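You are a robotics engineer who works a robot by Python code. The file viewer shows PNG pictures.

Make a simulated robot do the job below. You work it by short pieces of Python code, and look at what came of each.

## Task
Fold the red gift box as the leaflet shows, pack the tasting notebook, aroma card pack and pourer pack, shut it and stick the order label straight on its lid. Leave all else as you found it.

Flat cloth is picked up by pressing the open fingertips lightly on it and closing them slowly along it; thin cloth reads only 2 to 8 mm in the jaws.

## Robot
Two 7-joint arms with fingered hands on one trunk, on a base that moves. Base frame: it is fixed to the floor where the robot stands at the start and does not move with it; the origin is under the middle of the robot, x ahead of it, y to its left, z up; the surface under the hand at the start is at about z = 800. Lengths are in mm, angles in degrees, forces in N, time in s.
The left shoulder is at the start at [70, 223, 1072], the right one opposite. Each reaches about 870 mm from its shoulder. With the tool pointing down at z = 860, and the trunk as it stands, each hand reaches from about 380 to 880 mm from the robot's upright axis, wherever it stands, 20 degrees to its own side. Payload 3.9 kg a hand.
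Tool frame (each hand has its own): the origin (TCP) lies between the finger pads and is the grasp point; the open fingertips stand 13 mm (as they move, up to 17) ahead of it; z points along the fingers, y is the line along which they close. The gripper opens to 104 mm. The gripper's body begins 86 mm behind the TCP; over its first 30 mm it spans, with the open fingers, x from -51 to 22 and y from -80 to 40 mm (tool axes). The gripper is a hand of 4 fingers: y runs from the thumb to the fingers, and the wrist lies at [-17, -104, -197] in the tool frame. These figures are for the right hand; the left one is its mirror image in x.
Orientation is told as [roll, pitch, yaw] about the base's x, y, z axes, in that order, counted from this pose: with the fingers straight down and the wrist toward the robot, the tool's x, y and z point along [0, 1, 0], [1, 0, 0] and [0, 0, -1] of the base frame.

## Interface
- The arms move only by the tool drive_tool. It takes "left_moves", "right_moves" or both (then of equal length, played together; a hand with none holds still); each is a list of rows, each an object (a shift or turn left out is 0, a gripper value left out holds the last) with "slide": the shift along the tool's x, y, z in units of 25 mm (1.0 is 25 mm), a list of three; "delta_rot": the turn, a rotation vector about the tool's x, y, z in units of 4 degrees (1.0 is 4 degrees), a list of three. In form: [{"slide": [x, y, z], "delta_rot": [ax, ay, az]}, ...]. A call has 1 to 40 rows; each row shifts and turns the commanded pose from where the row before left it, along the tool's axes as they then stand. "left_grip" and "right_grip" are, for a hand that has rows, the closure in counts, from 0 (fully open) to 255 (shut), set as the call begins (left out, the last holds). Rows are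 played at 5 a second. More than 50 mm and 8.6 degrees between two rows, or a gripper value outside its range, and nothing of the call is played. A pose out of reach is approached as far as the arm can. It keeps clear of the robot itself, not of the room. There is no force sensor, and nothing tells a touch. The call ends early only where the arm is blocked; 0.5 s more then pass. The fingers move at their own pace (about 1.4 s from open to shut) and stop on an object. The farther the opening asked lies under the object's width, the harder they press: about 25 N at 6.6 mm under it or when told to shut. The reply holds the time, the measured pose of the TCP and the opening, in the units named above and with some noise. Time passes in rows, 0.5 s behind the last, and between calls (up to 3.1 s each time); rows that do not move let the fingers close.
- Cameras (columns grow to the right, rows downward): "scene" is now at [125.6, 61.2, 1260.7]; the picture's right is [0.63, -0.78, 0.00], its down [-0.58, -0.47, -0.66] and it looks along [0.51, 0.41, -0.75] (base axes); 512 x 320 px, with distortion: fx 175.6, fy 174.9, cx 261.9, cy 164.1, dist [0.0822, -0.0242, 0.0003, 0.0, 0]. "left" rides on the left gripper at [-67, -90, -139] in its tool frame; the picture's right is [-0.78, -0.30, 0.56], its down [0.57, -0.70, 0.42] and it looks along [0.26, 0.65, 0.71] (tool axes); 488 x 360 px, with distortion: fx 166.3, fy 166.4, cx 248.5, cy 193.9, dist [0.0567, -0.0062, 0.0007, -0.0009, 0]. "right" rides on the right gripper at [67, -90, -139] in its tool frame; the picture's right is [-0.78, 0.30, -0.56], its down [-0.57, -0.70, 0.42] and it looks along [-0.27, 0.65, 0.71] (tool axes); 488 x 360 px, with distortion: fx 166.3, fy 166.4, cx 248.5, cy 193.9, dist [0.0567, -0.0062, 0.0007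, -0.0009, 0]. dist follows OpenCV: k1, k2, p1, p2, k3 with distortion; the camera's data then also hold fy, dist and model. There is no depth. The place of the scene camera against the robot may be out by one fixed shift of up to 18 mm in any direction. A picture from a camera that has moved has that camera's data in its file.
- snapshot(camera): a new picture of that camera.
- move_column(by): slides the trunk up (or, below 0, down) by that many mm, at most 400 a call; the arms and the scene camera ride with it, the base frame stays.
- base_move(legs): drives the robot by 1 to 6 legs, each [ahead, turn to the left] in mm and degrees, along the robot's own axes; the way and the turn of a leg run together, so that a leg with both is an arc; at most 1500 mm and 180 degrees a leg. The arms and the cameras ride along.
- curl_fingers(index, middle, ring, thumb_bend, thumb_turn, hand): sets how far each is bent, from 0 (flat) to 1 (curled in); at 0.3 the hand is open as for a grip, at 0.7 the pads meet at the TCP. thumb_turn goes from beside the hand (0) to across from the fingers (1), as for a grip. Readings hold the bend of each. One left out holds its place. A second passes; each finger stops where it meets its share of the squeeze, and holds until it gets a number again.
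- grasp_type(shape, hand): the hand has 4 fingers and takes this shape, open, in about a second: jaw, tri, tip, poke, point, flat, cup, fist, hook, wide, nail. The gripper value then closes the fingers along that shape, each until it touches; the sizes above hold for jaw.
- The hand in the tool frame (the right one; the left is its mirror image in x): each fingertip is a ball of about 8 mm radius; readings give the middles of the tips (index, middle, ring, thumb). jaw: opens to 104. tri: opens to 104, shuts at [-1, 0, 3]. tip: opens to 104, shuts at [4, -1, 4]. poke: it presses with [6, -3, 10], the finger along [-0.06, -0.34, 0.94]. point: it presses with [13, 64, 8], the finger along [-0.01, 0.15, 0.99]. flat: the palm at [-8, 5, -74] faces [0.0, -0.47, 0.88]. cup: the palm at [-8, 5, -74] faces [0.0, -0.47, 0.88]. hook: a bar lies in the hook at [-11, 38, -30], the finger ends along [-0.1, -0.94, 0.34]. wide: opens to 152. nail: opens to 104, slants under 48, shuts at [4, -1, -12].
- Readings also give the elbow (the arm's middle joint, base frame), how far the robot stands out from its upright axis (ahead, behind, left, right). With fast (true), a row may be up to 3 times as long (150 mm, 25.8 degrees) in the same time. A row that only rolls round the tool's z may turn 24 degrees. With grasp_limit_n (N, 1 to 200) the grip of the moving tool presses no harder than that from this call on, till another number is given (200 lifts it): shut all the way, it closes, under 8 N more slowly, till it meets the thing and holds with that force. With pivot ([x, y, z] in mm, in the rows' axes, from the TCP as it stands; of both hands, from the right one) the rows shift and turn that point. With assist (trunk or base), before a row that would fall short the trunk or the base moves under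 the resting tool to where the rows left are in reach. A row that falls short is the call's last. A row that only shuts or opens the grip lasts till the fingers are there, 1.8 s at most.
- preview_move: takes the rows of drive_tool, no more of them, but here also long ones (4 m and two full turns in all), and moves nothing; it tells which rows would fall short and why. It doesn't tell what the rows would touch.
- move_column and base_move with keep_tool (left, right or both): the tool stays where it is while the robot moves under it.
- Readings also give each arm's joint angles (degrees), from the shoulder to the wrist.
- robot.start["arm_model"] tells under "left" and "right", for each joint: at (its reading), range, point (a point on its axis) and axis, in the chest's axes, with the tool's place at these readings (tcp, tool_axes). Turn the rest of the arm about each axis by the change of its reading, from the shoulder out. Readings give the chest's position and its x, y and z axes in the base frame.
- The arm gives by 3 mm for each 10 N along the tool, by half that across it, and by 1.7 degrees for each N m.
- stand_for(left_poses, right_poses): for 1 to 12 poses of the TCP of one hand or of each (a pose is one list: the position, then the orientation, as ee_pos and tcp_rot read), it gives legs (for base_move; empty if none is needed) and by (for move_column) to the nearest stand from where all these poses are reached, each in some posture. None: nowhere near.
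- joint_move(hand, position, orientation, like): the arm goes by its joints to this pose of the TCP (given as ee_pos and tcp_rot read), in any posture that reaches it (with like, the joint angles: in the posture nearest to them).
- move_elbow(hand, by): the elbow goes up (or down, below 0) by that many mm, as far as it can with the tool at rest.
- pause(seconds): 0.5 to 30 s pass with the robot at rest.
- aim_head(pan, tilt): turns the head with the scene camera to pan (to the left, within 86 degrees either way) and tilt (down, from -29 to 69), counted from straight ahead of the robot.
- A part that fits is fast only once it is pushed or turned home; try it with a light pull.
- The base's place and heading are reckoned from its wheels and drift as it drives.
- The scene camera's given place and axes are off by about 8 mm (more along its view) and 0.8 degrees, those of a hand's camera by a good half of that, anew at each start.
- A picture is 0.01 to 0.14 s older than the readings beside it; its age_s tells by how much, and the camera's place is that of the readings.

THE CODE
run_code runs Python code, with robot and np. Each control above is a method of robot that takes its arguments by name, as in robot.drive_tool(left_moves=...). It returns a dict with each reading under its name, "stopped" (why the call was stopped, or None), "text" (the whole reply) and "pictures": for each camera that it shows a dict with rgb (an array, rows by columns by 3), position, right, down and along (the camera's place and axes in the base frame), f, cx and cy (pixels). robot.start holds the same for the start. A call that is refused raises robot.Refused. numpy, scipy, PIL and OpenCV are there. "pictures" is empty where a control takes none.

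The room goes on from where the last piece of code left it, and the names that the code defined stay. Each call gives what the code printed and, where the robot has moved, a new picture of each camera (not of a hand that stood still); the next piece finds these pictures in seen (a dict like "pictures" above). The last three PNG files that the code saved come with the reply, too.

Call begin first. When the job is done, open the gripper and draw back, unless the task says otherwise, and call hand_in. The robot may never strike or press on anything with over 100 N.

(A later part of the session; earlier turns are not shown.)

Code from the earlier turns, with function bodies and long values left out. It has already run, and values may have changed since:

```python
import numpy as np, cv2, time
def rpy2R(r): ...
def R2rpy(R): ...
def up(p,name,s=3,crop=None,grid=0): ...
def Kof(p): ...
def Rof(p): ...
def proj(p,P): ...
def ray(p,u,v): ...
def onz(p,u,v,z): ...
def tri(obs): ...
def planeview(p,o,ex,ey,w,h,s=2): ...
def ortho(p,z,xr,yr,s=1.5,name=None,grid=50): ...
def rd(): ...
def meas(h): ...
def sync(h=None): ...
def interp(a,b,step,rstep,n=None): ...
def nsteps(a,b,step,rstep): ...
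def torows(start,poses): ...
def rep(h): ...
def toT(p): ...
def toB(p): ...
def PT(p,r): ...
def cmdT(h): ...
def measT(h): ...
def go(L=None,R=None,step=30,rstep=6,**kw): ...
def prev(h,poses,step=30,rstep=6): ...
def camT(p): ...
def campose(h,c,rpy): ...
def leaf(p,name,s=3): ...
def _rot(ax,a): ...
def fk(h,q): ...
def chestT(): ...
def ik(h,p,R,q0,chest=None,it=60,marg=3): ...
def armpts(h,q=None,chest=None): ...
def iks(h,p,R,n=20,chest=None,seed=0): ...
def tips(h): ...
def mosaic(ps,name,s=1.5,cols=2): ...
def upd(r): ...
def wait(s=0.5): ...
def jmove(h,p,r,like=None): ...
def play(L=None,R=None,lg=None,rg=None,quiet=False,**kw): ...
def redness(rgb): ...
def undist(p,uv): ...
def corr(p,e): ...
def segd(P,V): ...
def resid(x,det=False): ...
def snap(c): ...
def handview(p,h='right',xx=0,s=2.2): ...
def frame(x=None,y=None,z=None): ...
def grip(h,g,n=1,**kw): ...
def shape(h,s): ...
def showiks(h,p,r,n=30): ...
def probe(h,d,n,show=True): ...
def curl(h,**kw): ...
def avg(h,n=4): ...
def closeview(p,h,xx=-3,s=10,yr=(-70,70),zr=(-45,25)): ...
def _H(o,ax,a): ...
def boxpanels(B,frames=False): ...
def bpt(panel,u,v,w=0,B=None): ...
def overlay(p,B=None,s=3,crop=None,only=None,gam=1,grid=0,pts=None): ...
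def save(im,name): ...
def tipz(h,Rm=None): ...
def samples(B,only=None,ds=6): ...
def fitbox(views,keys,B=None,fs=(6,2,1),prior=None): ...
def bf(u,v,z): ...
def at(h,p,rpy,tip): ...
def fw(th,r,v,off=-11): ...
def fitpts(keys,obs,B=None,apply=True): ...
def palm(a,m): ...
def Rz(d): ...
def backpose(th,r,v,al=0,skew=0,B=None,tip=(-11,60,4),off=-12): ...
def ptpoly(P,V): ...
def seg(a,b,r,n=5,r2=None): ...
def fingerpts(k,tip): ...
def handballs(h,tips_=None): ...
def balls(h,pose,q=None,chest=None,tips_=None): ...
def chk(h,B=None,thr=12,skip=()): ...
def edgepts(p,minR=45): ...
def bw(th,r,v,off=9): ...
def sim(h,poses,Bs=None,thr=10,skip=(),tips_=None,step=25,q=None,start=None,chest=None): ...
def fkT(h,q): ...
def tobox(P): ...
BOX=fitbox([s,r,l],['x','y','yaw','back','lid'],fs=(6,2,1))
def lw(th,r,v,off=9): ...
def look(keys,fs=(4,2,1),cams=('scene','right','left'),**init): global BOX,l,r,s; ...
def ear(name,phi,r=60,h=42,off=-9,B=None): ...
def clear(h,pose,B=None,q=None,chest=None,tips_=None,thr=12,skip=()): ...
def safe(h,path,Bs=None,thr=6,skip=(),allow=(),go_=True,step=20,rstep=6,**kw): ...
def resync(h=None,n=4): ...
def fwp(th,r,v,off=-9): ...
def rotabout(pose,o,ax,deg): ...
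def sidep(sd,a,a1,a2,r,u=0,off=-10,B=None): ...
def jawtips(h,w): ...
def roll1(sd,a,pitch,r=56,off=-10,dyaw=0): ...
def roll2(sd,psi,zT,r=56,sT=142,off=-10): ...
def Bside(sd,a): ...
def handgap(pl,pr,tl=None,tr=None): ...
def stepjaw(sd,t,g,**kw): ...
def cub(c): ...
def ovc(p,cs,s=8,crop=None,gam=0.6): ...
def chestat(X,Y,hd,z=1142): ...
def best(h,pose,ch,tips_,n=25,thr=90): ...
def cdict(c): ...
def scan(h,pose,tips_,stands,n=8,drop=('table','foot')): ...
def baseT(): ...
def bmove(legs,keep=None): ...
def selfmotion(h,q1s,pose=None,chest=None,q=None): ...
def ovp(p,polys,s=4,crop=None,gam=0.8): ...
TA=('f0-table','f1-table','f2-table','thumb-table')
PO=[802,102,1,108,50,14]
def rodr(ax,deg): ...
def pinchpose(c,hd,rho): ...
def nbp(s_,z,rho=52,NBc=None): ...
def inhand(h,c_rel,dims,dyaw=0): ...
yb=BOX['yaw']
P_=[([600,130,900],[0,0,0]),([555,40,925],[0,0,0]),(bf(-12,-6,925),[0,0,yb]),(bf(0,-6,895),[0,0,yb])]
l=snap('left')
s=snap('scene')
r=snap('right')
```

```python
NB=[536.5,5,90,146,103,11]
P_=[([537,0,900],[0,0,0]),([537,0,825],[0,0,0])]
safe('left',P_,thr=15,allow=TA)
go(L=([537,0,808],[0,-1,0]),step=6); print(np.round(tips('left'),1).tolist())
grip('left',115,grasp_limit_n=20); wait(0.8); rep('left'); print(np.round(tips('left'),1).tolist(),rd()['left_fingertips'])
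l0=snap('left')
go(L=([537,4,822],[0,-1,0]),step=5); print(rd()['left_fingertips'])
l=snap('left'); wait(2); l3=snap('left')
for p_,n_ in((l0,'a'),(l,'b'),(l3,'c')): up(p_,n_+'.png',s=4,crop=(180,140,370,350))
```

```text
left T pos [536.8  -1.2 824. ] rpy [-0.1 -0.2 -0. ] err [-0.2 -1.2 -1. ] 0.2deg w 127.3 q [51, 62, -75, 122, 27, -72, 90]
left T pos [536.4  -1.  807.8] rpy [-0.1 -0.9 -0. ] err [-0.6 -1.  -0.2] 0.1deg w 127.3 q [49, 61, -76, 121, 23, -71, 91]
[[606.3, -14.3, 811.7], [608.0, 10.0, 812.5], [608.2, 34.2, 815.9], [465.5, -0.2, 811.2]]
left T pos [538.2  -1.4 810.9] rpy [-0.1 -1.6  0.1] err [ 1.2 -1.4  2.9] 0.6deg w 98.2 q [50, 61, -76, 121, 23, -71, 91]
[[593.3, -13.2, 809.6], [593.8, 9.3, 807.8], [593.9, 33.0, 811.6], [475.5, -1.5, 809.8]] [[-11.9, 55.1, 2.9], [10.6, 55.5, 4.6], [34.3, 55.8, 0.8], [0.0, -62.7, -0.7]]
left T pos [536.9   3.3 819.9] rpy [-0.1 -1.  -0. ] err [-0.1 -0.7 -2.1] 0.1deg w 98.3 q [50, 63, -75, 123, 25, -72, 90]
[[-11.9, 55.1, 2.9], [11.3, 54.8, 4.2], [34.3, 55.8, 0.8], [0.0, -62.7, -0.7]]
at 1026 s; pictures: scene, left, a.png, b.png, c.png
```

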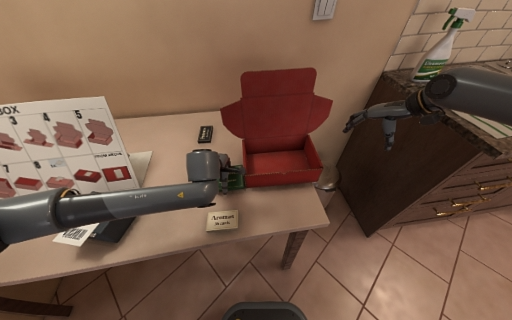

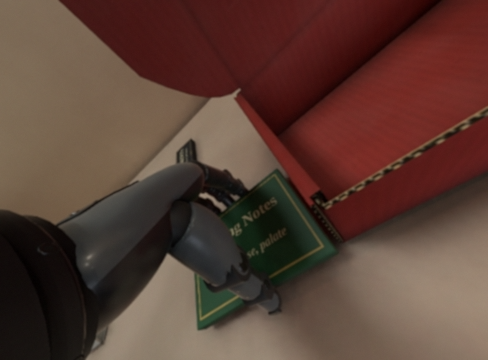

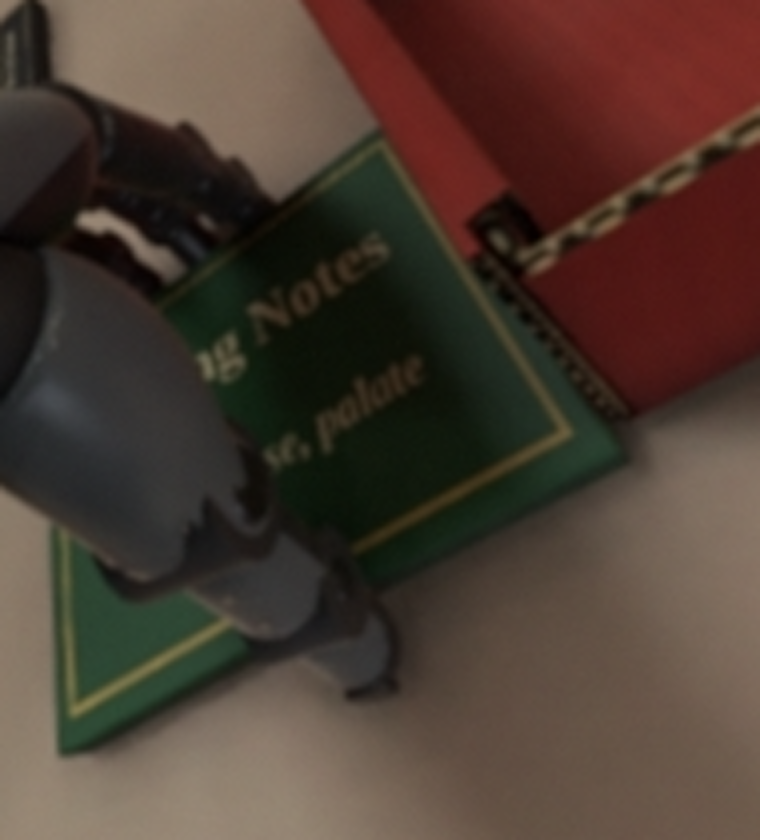

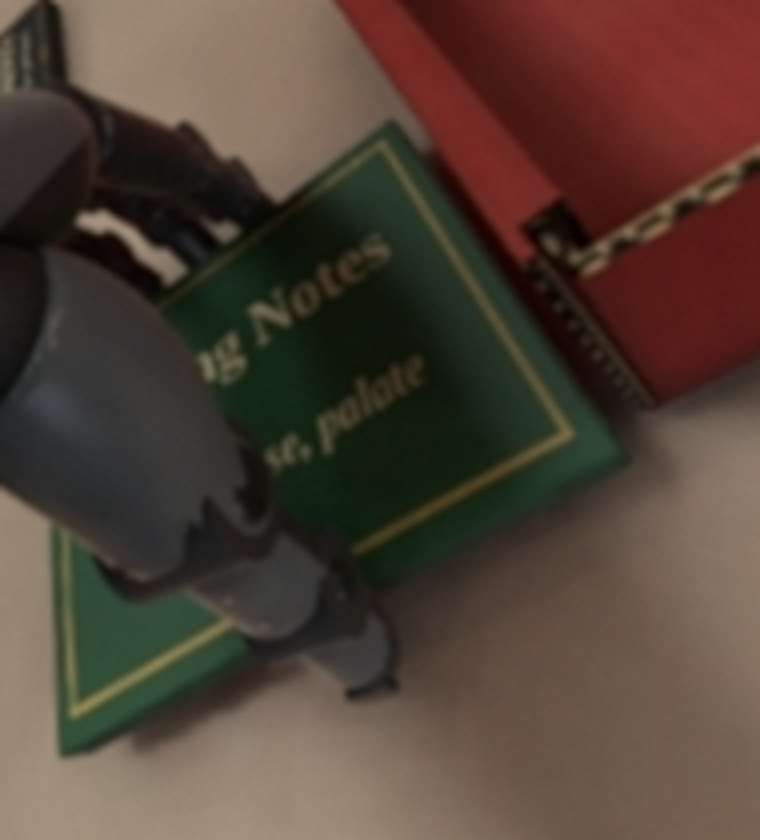

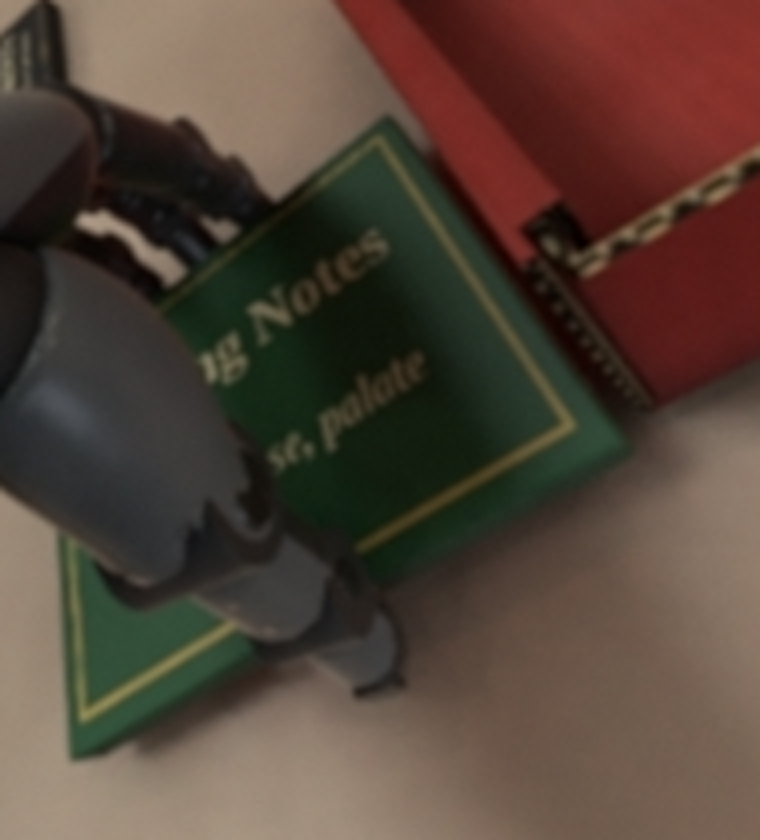

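```python
P_=[([540,12,850],[0,-1,0]),([548,12,890],[0,-1,0]),([555,-5,903],[0,-1,0]),([568,-110,905],[0,-1,0]),(bf(1,12,900),[0,-1,yb]),(bf(2,-4,885),[0,-1,yb]),(bf(2,-5,830),[0,-1,yb]),(bf(2,-5,815),[0,-1,yb])]
go(L=P_,step=16); print(rd()['left_fingertips'])
l=snap('left'); save(overlay(l,s=2.2,gam=0.7),'a.png')
```

```text
left T pos [ 576.3 -206.4  815.3] rpy [-0.1 -1.1 -0.1] err [ 0.3 -0.9  0.3] 0.1deg w 97.7 q [67, 24, -82, 89, 31, -78, 94]
[[-11.8, 54.9, 3.1], [11.3, 54.8, 4.2], [34.2, 56.6, 1.7], [-0.4, -61.1, -0.4]]
at 1032 s; pictures: scene, left, a.png
```

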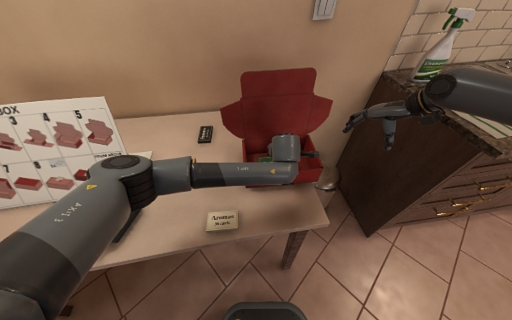

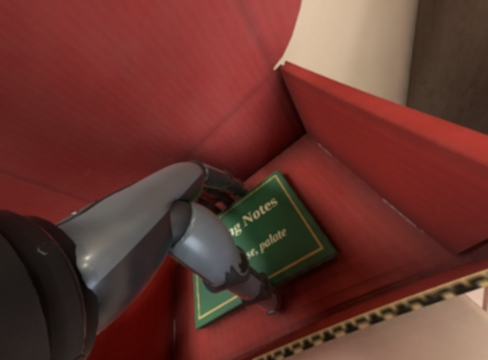

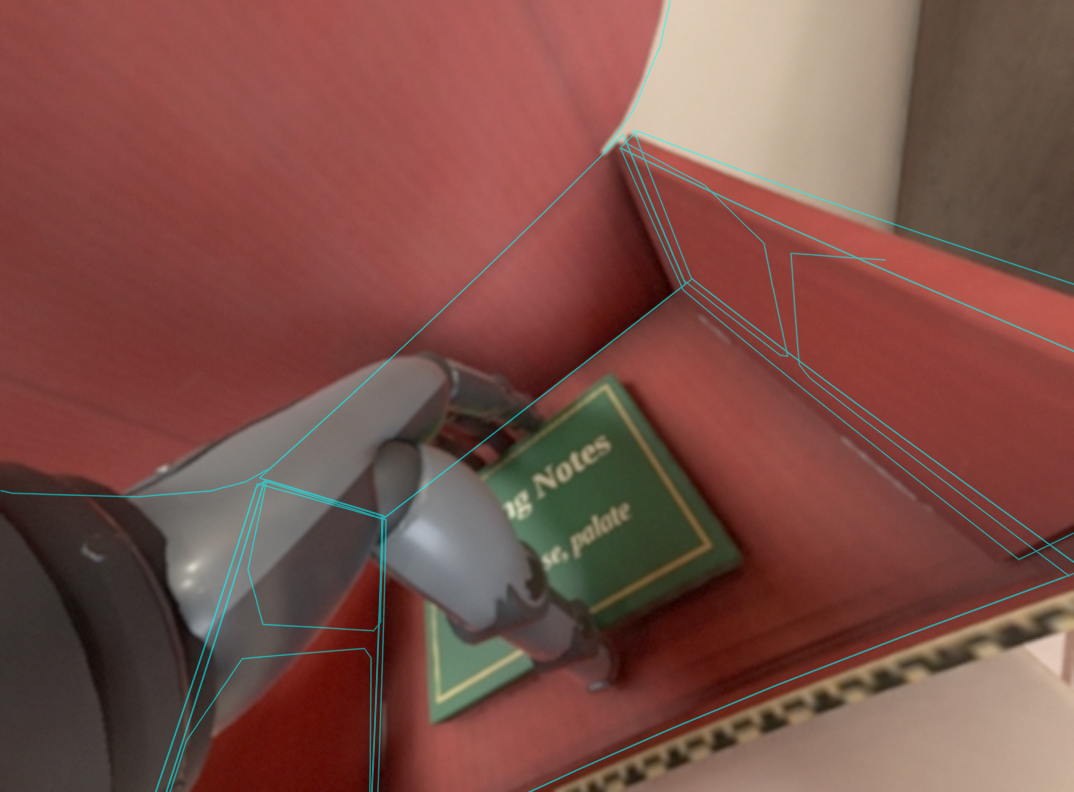

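```python
go(L=(bf(2,-5,812.5),[0,-1,yb]),step=5)
grip('left',62); wait(0.6); print(rd()['left_fingertips'])
go(L=[(bf(1,-5,835),[0,0,yb]),(bf(-3,-5,900),[0,0,yb]),(bf(-20,20,930),[0,0,yb])],step=15)
l=snap('left'); s=snap('scene'); c=bf(0,0,0); NBx=[c[0],c[1],yb+90,146,103,11,802]; save(ovc(l,[NBx]),'a.png')
ortho(s,818,(330,450),(-80,100),s=5,name='b.png',grid=20)
```

```text
left T pos [ 575.9 -206.7  813.9] rpy [ 0.1 -1.2  0.1] err [-0.1 -1.3  1.4] 0.3deg w 96.9 q [67, 24, -82, 89, 31, -78, 94]
[[-13.3, 64.6, -0.7], [11.1, 64.4, 1.3], [34.9, 65.7, -2.5], [0.2, -66.0, -2.5]]
left T pos [ 553.6 -181.1  929.3] rpy [ 0.1 -0.2  0.1] err [-0.4 -0.7 -0.7] 0.3deg w 116.1 q [72, 33, -71, 105, 40, -90, 91]
at 1037 s; pictures: scene, left, a.png, b.png
```

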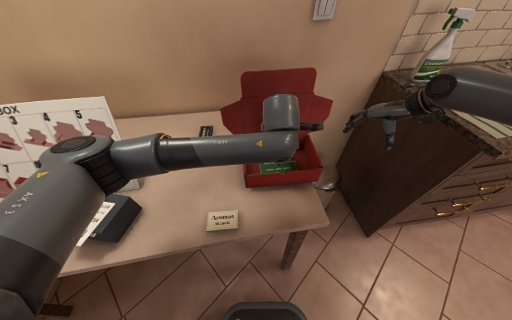

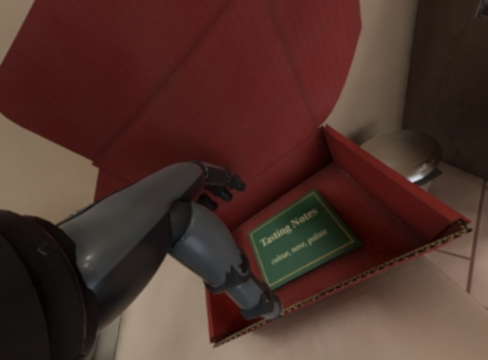

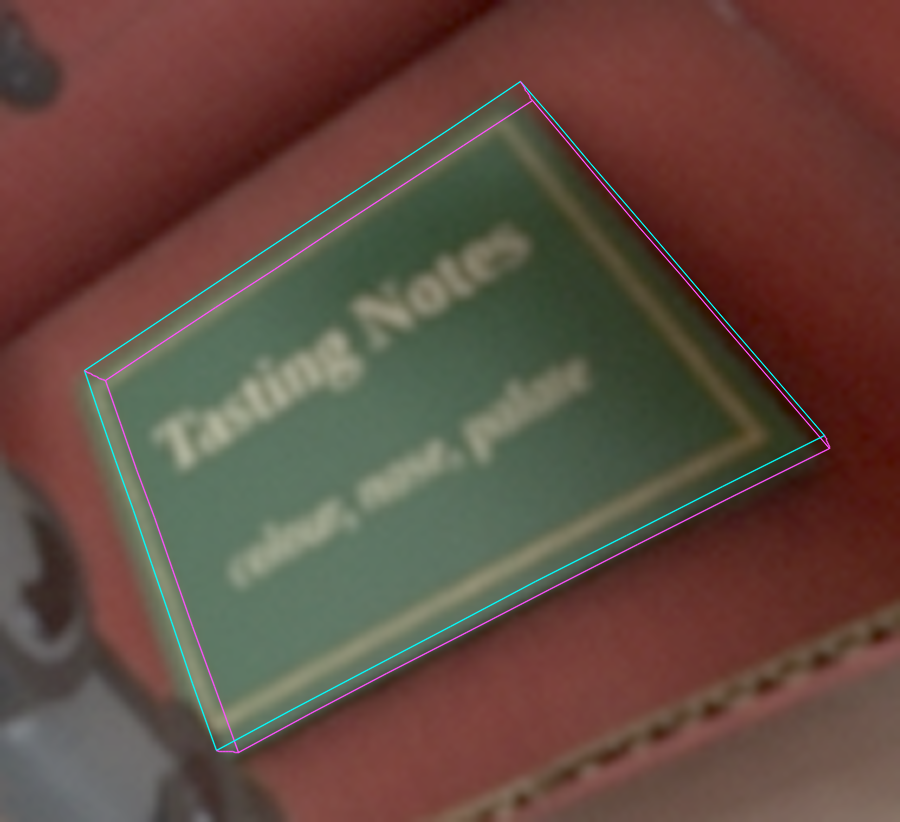

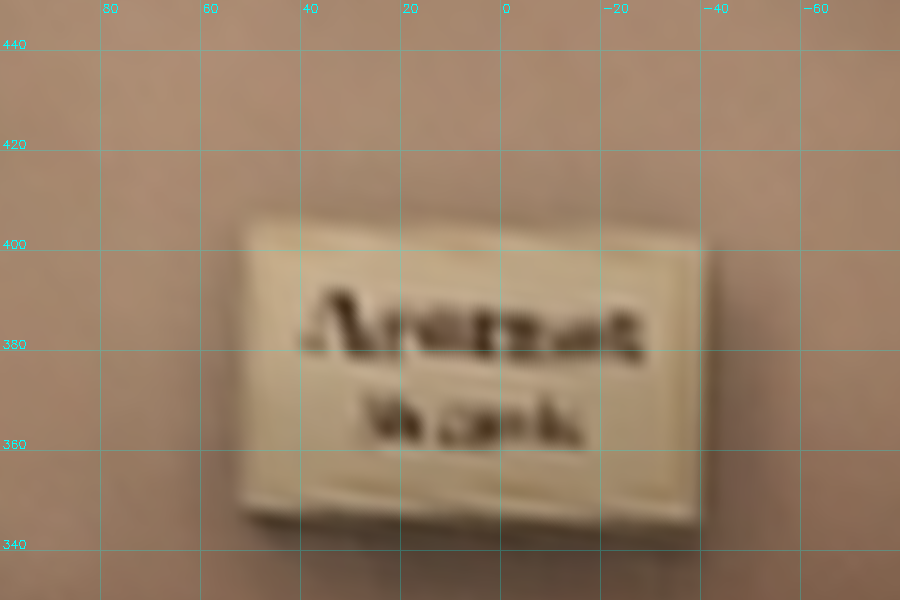

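```python
safe('left',[([555,20,930],[0,0,-5]),([620,130,910],[0,0,0]),([780,110,890],[0,0,0])],thr=20)
AR=[377,5,87,90,58,18]
shape('right','jaw')
P_=[([540,-330,960],[0,0,45]),([540,-180,960],[0,0,45]),([480,-40,940],[0,0,20]),([385,15,900],[0,0,-3]),([377,13,815],[0,0,-3])]
sim('right',P_,thr=30)
```

```text
left T pos [780.4 109.6 889.8] rpy [0.2 0.1 0.1] err [ 0.4 -0.4 -0.2] 0.2deg w 116.1 q [67, 49, -67, 68, 56, -55, 46]
  0 [73, 82, -71, 113, 100, -46, -6] ikerr 0 elb [161, -566, 1197] {}
  1 [79, 65, -75, 117, 79, -48, 22] ikerr 0 elb [236, -521, 1183] {}
  2 [82, 42, -81, 122, 48, -71, 79] ikerr 0 elb [306, -433, 1155] {}
  3 [81, 23, -86, 124, 43, -98, 115] ikerr 0 elb [332, -343, 1117] {}
  4 [76, 20, -98, 119, 33, -92, 119] ikerr 0 elb [325, -337, 1082] {'f0-table': 5, 'f1-table': 2, 'f2-table': 7, 'thumb-table': 5}
at 1044 s; pictures: scene, right, left
```

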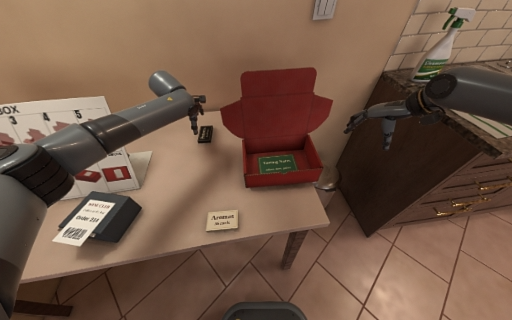

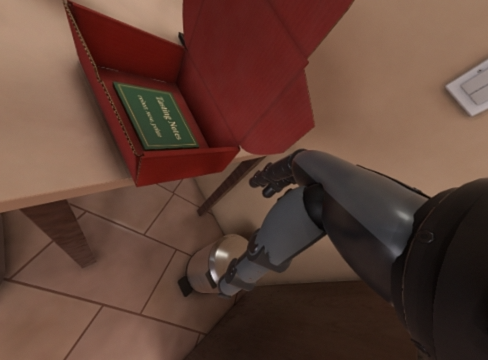

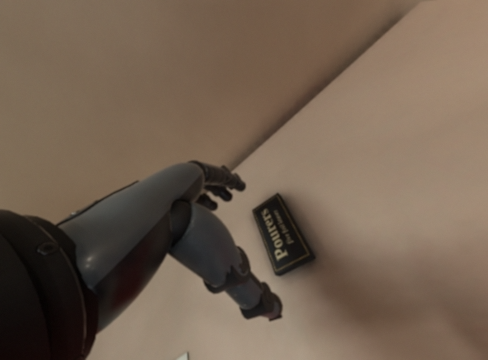

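```python
grip('right',30)
safe('right',P_[:3]+[([385,13,880],[0,0,-3])],thr=20)
r=snap('right'); save(ovc(r,[AR]),'a.png')
```

```text
right T pos [383.9  12.6 879.8] rpy [-0.1 -0.1 -3.1] err [-1.1 -0.4 -0.2] 0.2deg w 90.6 q [76, 22, -88, 123, 37, -98, 114]
at 1054 s; pictures: scene, right, a.png
```

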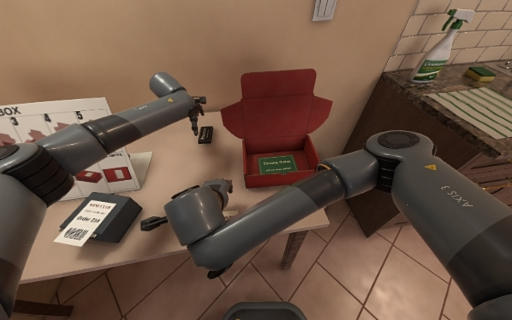

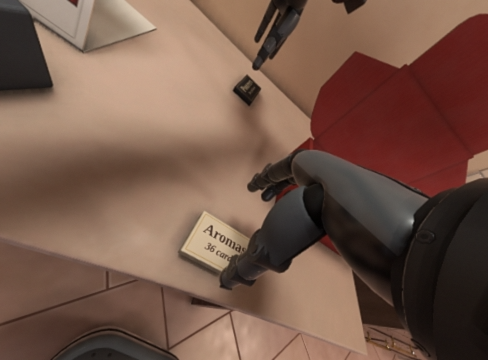

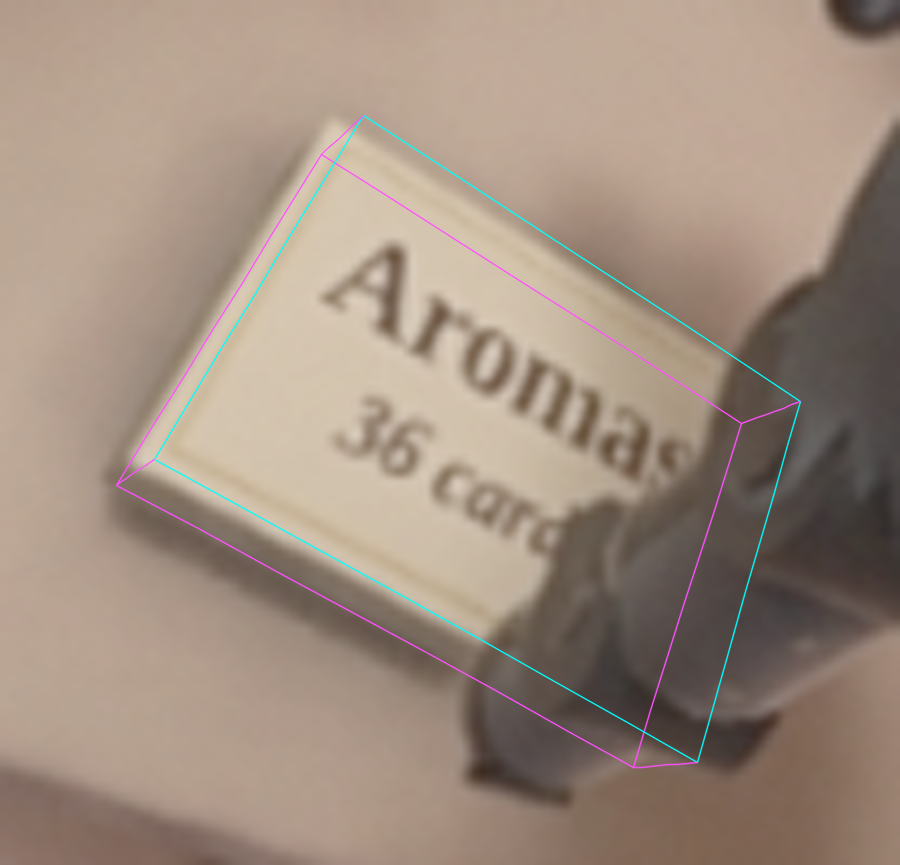

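```python
go(R=[([374,15,840],[0,0,-3]),([374,15,813],[0,0,-3])],step=10)
grip('right',150,grasp_limit_n=15); wait(0.8); rep('right'); print(rd()['right_fingertips'])
go(R=([376,13,850],[0,0,-3]),step=10); print(rd()['right_fingertips'])
r=snap('right'); up(r,'a.png',s=4,crop=(130,140,330,330))
c=bf(-3,-40,0)
P2=[([400,0,900],[0,0,15]),([470,-100,925],[0,0,55]),(bf(-20,-40,925),[0,0,yb+90]),(bf(-9,-40,890),[0,0,yb+90]),(bf(-9,-40,827),[0,0,yb+90])]
sim('right',P2,thr=25)
```

```text
right T pos [372.1  17.1 813.8] rpy [-0.1  0.  -2.7] err [-1.9  2.1  0.8] 0.3deg w 90.6 q [73, 19, -97, 118, 31, -94, 118]
right T pos [372.6  17.1 813.9] rpy [-0.1  0.  -2.7] err [-1.4  2.1  0.9] 0.3deg w 52.6 q [73, 19, -97, 118, 31, -93, 118]
[[9.9, 34.6, 4.7], [-10.3, 35.1, 2.5], [-32.7, 34.7, -0.1], [0.0, -33.9, 3.2]]
right T pos [375.1  14.4 849.5] rpy [-0.1  0.  -2.7] err [-0.9  1.4 -0.5] 0.3deg w 52.6 q [76, 21, -92, 122, 35, -96, 116]
[[9.9, 34.6, 4.7], [-10.3, 35.1, 2.5], [-32.7, 34.7, -0.1], [0.0, -33.9, 3.2]]
  0 [80, 33, -88, 128, 38, -82, 97] ikerr 0 elb [321, -392, 1127] {}
  1 [84, 60, -87, 126, 69, -41, 32] ikerr 0 elb [258, -498, 1192] {'f2-sideL': 25, 'f2-spL': 25}
  2 [79, 59, -74, 89, 124, -64, -58] ikerr 0 elb [259, -499, 1175] {}
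  3 [76, 55, -75, 85, 123, -62, -61] ikerr 0 elb [268, -489, 1157] {}
  4 [72, 51, -77, 81, 121, -59, -65] ikerr 0 elb [274, -480, 1128] {'f0-base': 12, 'f0-table': 14, 'f1-base': 14, 'f1-table': 16, 'f2-base': 17, 'f2-table': 19, 'thumb-base': 13, 'thumb-table': 15}
at 1059 s; pictures: scene, right, a.png
```

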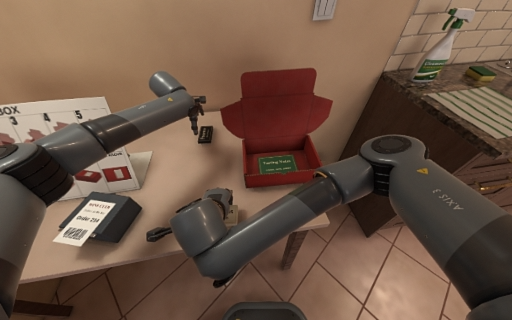

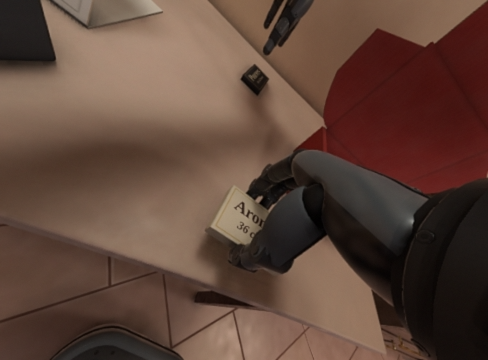

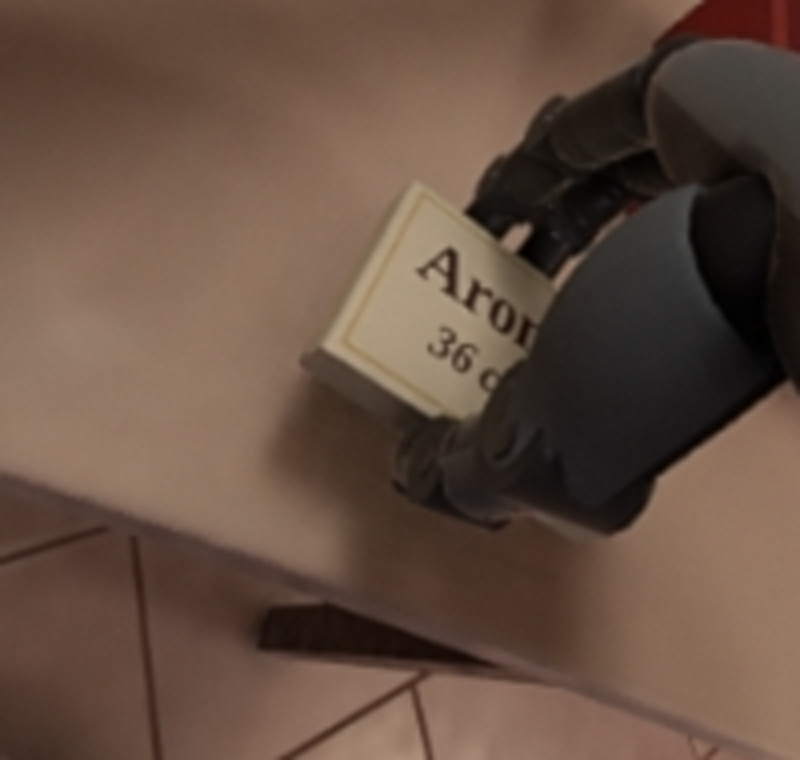

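```python
P2=[([400,0,905],[0,0,15]),([470,-100,930],[0,0,55]),(bf(-20,-40,925),[0,0,yb+90]),(bf(-9,-40,890),[0,0,yb+90]),(bf(-9,-40,840),[0,0,yb+90])]
go(R=P2,step=20); print(rd()['right_fingertips'])
go(R=(bf(-9,-40,827),[0,0,yb+90]),step=5)
grip('right',80); wait(0.6)
go(R=[(bf(-9,-40,900),[0,0,yb+90]),(bf(-30,-60,935),[0,0,yb+80])],step=15)
r=snap('right'); c=bf(-1,-40,0); ARx=[c[0],c[1],yb,90,56,18,813]; save(ovp(r,[cub(NBx)[4:],cub(ARx)[4:]],s=4,crop=(120,120,330,330)),'a.png')
l=snap('left'); save(ovc(l,[PO]),'b.png')
```

```text
right T pos [ 563.8 -240.2  839.1] rpy [ 0.2  0.  89.7] err [-1.1  0.2 -0.9] 0.3deg w 52.6 q [69, 51, -72, 82, 117, -61, -63]
[[9.9, 34.6, 4.7], [-10.3, 35.1, 2.5], [-32.7, 34.7, -0.1], [0.0, -33.9, 3.2]]
right T pos [ 563.6 -239.4  826.5] rpy [ 0.2  0.  89.7] err [-1.4  1.  -0.5] 0.3deg w 52.6 q [68, 50, -72, 81, 116, -60, -64]
right T pos [ 541.4 -258.7  935.9] rpy [-0.4  0.  80.1] err [-2.5  1.8  0.9] 0.5deg w 72.2 q [72, 65, -67, 98, 116, -60, -46]
at 1069 s; pictures: scene, right, a.png, b.png
```

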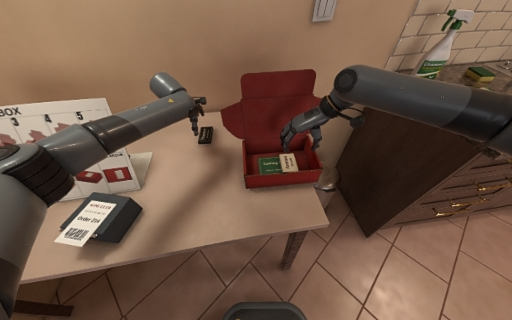

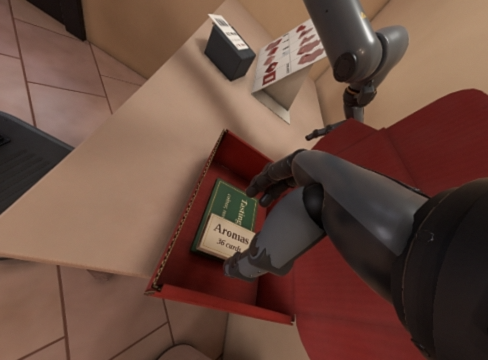

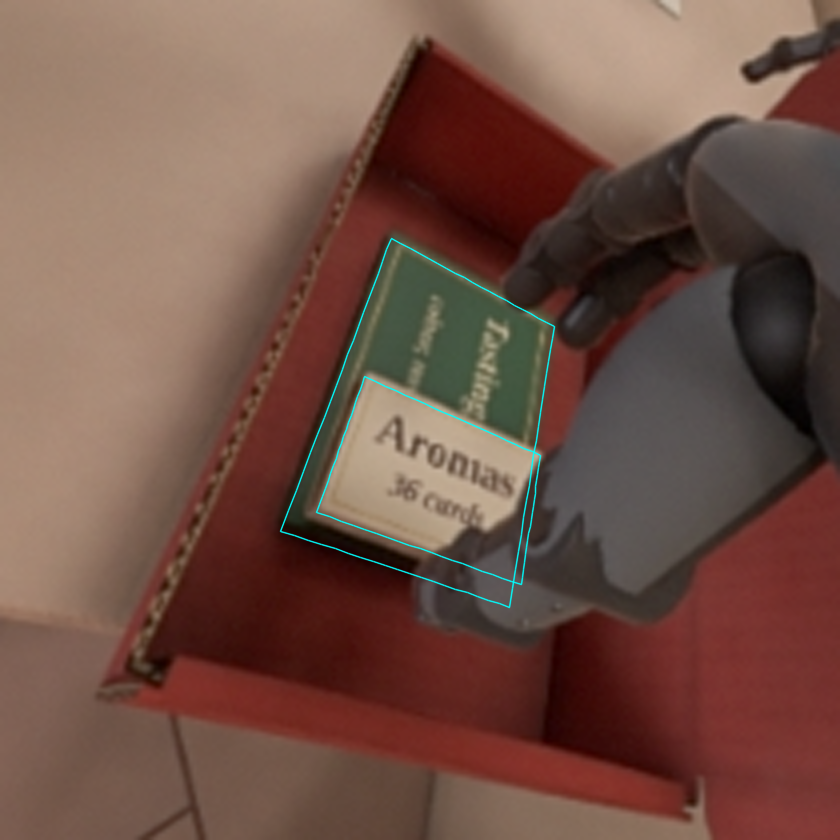

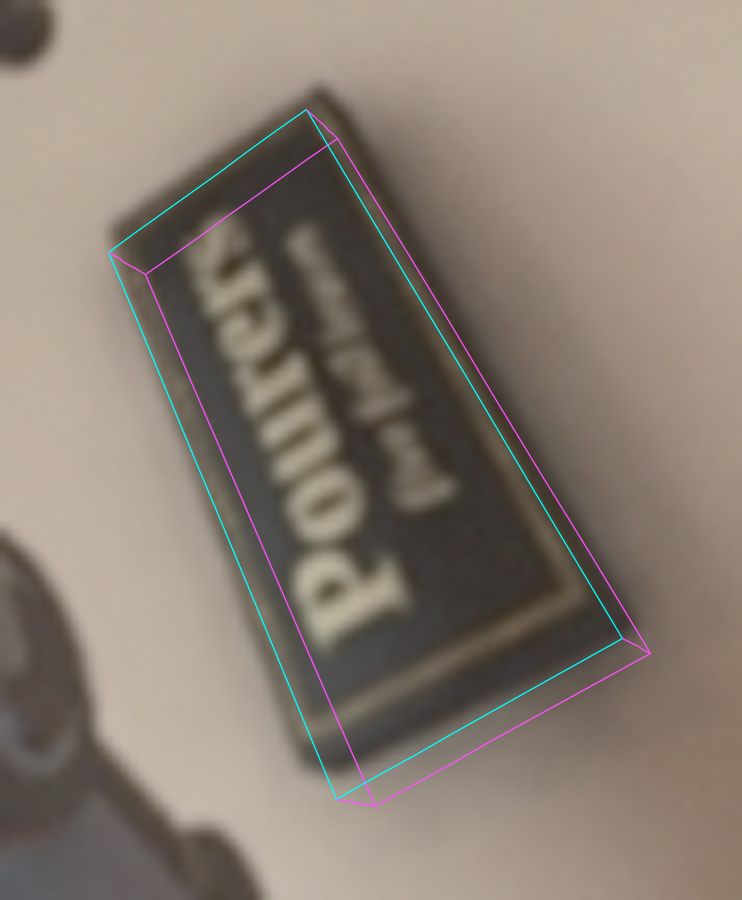

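```python
safe('right',[([530,-380,960],[0,0,45]),([540,-470,950],[0,0,35])],thr=20)
grip('left',35)
go(L=[([808,101,850],[0,0,0]),([808,101,822],[0,0,0])],step=15); go(L=([808,101,809],[0,-1,0]),step=6)
grip('left',105,grasp_limit_n=14); wait(0.8); print(rd()['left_fingertips'],np.round(tips('left'),1).tolist())
l0=snap('left')
go(L=[([800,103,825],[0,-1,0]),([620,100,825],[0,-1,0]),([555,20,825],[0,-1,0])],step=20); print(rd()['left_fingertips'])
l=snap('left')
for p_,n_ in ((l0,'a'),(l,'b')): up(p_,n_+'.png',s=4,crop=(180,140,370,350))
```

```text
right T pos [ 538.9 -469.   950.8] rpy [ 0.3  0.2 35.3] err [-1.1  1.   0.8] 0.5deg w 72.2 q [64, 91, -67, 103, 110, -47, -20]
left T pos [808.4 100.3 823.8] rpy [ 0.3 -0.1  0.1] err [ 0.4 -0.7  1.8] 0.3deg w 130.9 q [67, 36, -70, 47, 58, -46, 40]
left T pos [806.5 101.8 809.6] rpy [ 0.2 -1.1  0.2] err [-1.5  0.8  0.6] 0.3deg w 130.9 q [66, 36, -70, 47, 56, -44, 42]
[[-12.4, 62.7, 2.3], [11.2, 61.2, 3.5], [34.3, 55.2, 0.8], [1.6, -61.0, 0.5]] [[869.2, 89.7, 810.5], [867.7, 113.3, 809.3], [861.7, 136.4, 812.0], [745.5, 103.7, 810.1]]
left T pos [554.8  20.1 823.4] rpy [ 0.2 -1.   0.2] err [-0.2  0.1 -1.6] 0.3deg w 102.0 q [46, 63, -69, 120, 26, -71, 85]
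[[-13.2, 61.3, 2.4], [11.0, 60.6, 3.9], [34.3, 55.2, 0.8], [-0.1, -62.2, 1.5]]
at 1081 s; pictures: scene, right, left, a.png, b.png
```

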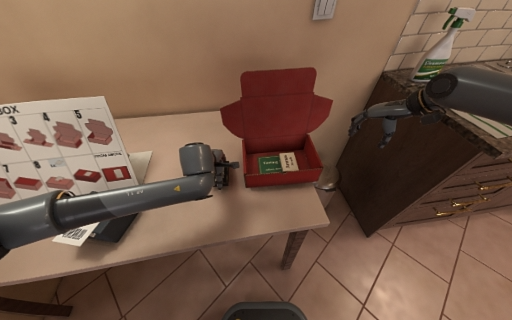

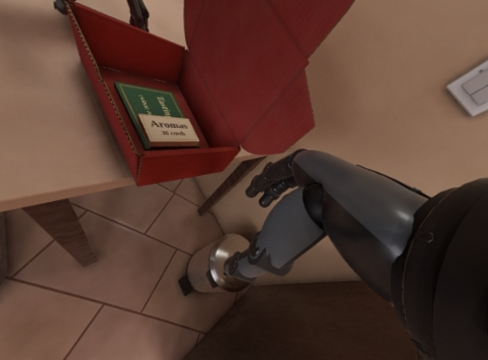

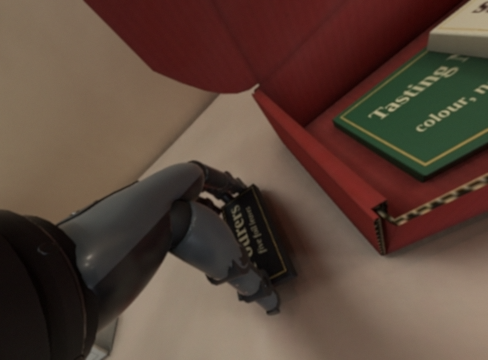

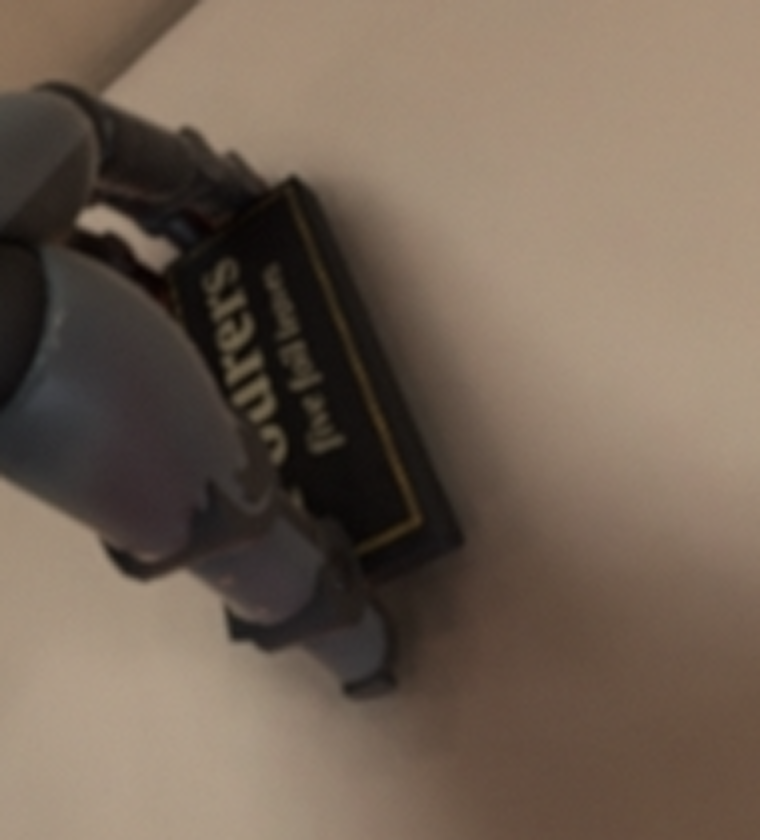

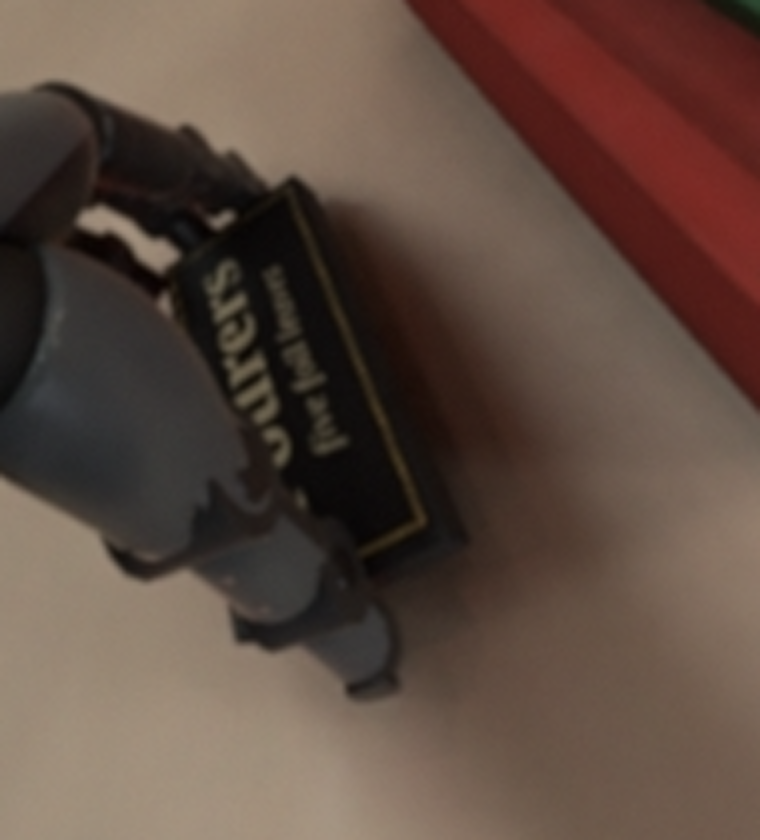

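```python
P_=[([556,15,885],[0,-1,0]),([560,-5,905],[0,-1,0]),([568,-100,906],[0,-1,0]),(bf(-1,48,900),[0,-1,yb]),(bf(-1,33,885),[0,-1,yb]),(bf(-1,33,835),[0,-1,yb])]
go(L=P_,step=16); print(rd()['left_fingertips'])
go(L=(bf(-1,33,824.5),[0,-1,yb]),step=5)
grip('left',52); wait(0.6); print(rd()['left_fingertips'])
go(L=[(bf(-1,33,845),[0,0,yb]),(bf(-4,33,900),[0,0,yb]),(bf(-25,60,935),[0,0,yb])],step=15)
l=snap('left'); up(l,'a.png',s=3,crop=(140,80,480,350))
```

```text
left T pos [ 575.  -167.7  832. ] rpy [ 0.2 -1.   0.2] err [ 2.  -0.2 -3. ] 0.4deg w 102.2 q [63, 31, -76, 97, 30, -81, 91]
[[-12.4, 60.2, 2.0], [10.5, 60.6, 4.3], [34.3, 55.2, 0.8], [0.3, -62.3, 0.3]]
left T pos [ 573.7 -168.   825.4] rpy [ 0.2 -1.1  0.1] err [ 0.7 -0.6  0.9] 0.3deg w 104.8 q [63, 30, -77, 96, 29, -80, 91]
[[-12.2, 67.1, -0.3], [11.6, 68.0, -1.1], [35.8, 67.8, -2.8], [0.6, -69.8, -4.2]]
left T pos [ 548.5 -139.6  933.8] rpy [ 0.2 -0.3 -0.4] err [-0.6  0.8 -1.2] 0.5deg w 117.7 q [67, 40, -67, 112, 39, -92, 88]
at 1092 s; pictures: scene, left, a.png
```

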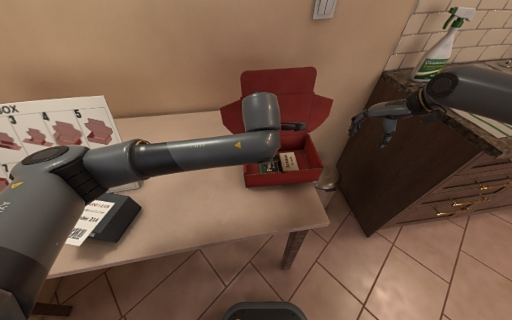

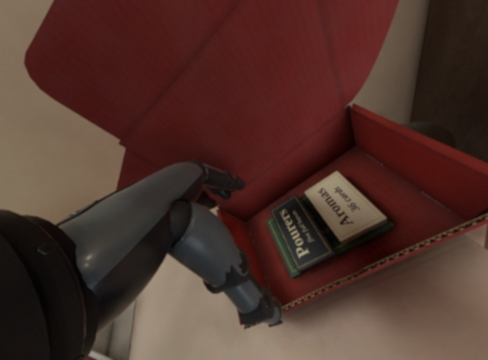

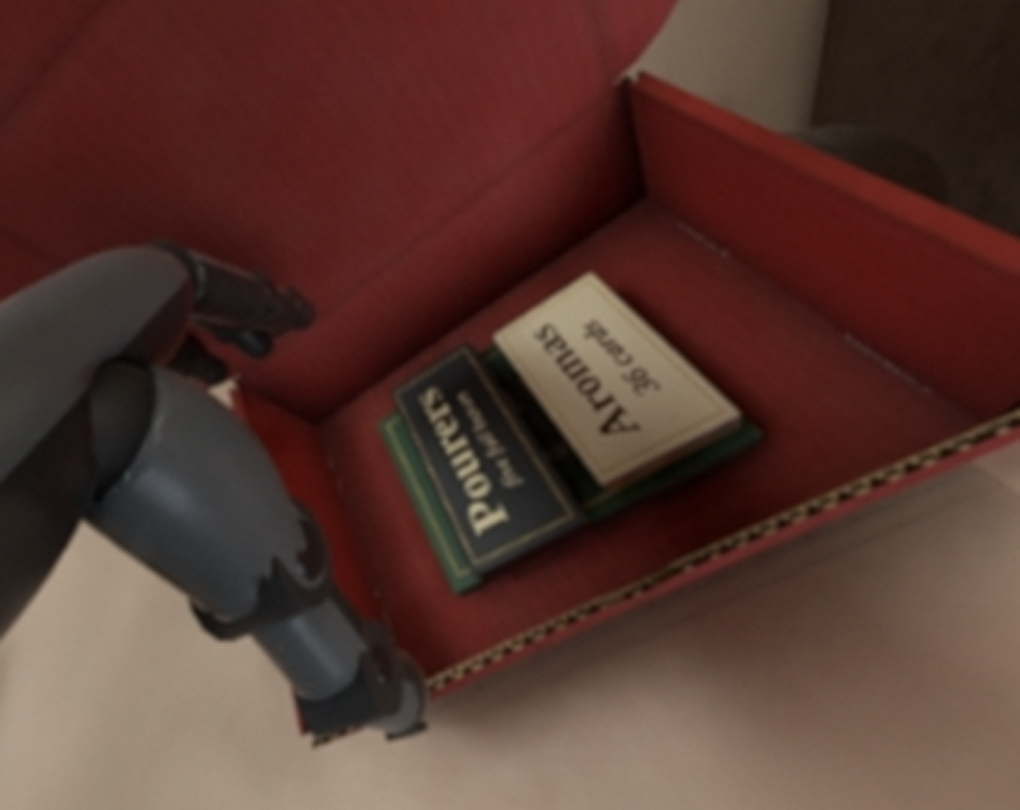

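```python
P=boxpanels(BOX); print(P.keys() if isinstance(P,dict) else type(P))
B0=dict(BOX,lid=1,back=89,tuck=0,wingL=0,wingR=0)
for k in ('lid','wingL','tuck','spL','inL','front'):
    V=boxpanels(B0)[k]; print(k,np.round([tobox(p) for p in V],1).tolist())
print(np.round(tobox(bpt('wingL',166.5+55,119+48,-10,dict(B0,wingL=90))),1),np.round(tobox(bpt('tuck',329.7+50,0,-10,dict(B0,tuck=90,lid=30))),1))
```

```text
dict_keys(['base', 'front', 'back', 'lid', 'tuck', 'fearL', 'bearL', 'sideL', 'spL', 'inL', 'wingL', 'fearR', 'bearR', 'sideR', 'spR', 'inR', 'wingR'])
lid [[85.7, -119.0, 884.2], [85.7, 119.0, 884.2], [85.7, 119.0, 1047.4], [85.7, -119.0, 1047.4]]
wingL [[85.7, 119.0, 884.7], [85.7, 134.0, 887.7], [85.7, 150.0, 896.7], [85.7, 171.0, 918.7], [85.7, 191.6, 954.1], [85.7, 191.6, 1015.3], [85.7, 119.0, 1040.7]]
tuck [[85.7, -114.0, 1047.4], [85.7, 114.0, 1047.4], [85.7, 114.0, 1106.7], [85.7, 110.0, 1116.7], [85.7, 100.0, 1121.4], [85.7, -100.0, 1121.4], [85.7, -110.0, 1116.7], [85.7, -114.0, 1106.7]]
spL [[-81.5, 131.5, 883.0], [-81.5, 123.5, 883.0], [81.5, 123.5, 883.0], [81.5, 131.5, 883.0]]
inL [[-81.3, 123.5, 883.0], [-78.5, 123.5, 804.9], [78.5, 123.5, 804.9], [81.3, 123.5, 883.0]]
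front [[-84.3, -127.5, 802.0], [-84.3, 127.5, 802.0], [-90.0, 127.5, 883.3], [-90.0, 11.0, 883.3], [-89.4, 8.0, 875.5], [-89.2, -0.0, 872.5], [-89.4, -8.0, 875.5], [-90.0, -11.0, 883.3], [-90.0, -127.5, 883.3]]
[ 37.7 129.  939.2] [ -42.    -0.  1011.4]
at 1092 s; pictures: none, as the robot has not moved
```

```python
def wingp(sd,th,r=46,a=62,lam=None,off=-10,B=None):
    s_=1 if sd=='L' else -1; B=dict(B or BOX); B['wing'+sd]=th
    if lam is not None: B['lid']=lam
    return bpt('wing'+sd,166.5+a,s_*(119+r),off,B)
def wpose(sd,P,w=104,yaw=25,roll=80):
    h='left' if sd=='L' else 'right'; s_=1 if sd=='L' else -1
    return at(h,P,[-s_*roll,0,BOX['yaw']-s_*yaw],jawtips(h,w)[3])
shape('left','jaw')
A_=[([600,60,960],[0,0,-15]),([720,110,960],[-10,0,-20]),([780,40,960],[-40,0,-25]),wpose('L',wingp('L',0,off=-40)),wpose('L',wingp('L',0,off=-14))]
q=sim('left',A_,thr=45)
Bs=[dict(BOX,wingL=t,lid=lm) for t,lm in ((30,3),(55,8),(75,8),(90,5))]
q=sim('left',[wpose('L',wingp('L',B['wingL'],B=B)) for B in Bs],Bs=Bs,thr=30,q=q,start=A_[-1])
TWr=np.array([[14,67,-2],[-11,68,-1],[-36,68,-4],[0,-68,-3.]])
R_=[([530,-380,960],[0,0,35]),(bf(-25,-10,950),[0,0,yb]),(bf(-1,-10,900),[0,0,yb]),(bf(-1,-10,811),[0,0,yb])]
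sim('right',R_,thr=25,tips_=TWr)
```

```text
0 [54, 75, -53, 120, 57, -65, 54] ikerr 0 elb [270, 365, 1133] {'f0-lid': 30, 'f1-lid': 32, 'f2-lid': 37, 'f2-wingL': 17, 'f1-wingL': 14, 'f0-wingL': 14}
  1 [61, 64, -51, 84, 80, -57, 21] ikerr 0 elb [313, 324, 1122] {'f0-wingL': 43}
  2 [81, 28, -25, 11, 92, -72, -17] ikerr 15 elb [386, 148, 1151] {}
  3 [71, 20, 12, 11, 90, -77, -10] ikerr 43 elb [380, 141, 1097] {'thumb-wingL': 30}
  4 [70, 20, 12, 13, 90, -78, -10] ikerr 30 elb [378, 144, 1089] {'thumb-wingL': 4, 'thumb-lid': 41}
  0 [73, 22, -7, 5, 110, -79, -15] ikerr 9 elb [382, 137, 1107] {'thumb-wingL': 1}
  1 [74, 23, -58, 5, 161, -78, -17] ikerr 21 elb [379, 124, 1091] {'thumb-wingL': 2}
  2 [74, 21, -57, 5, 161, -78, -18] ikerr 27 elb [378, 118, 1089] {'thumb-wingL': 3}
  3 [74, 20, -58, 5, 161, -77, -17] ikerr 29 elb [378, 113, 1090] {'thumb-wingL': 3}
  0 [69, 90, -69, 116, 97, -45, 1] ikerr 0 elb [127, -577, 1202] {}
  1 [75, 62, -76, 122, 51, -70, 77] ikerr 0 elb [244, -516, 1161] {}
  2 [72, 58, -80, 114, 45, -66, 78] ikerr 0 elb [256, -504, 1136] {'f0-lid': 13, 'f1-lid': 12, 'f2-lid': 12, 'f0-back': 19, 'f1-back': 17, 'f2-back': 19, 'thumb-front': 20}
  3 [65, 52, -85, 107, 34, -59, 82] ikerr 0 elb [257, -493, 1092] {'f0-back': 10, 'f0-lid': 12, 'f1-back': 9, 'f1-lid': 11, 'f2-back': 10, 'f2-lid': 11, 'thumb-front': 7, 'f1-base': 2, 'f0-base': 3, 'f0-table': 5, 'f1-table': 4, 'f2-base': 5, 'f2-table': 7, 'thumb-base': 3, 'thumb-table': 5}
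at 1093 s; pictures: scene, left
```

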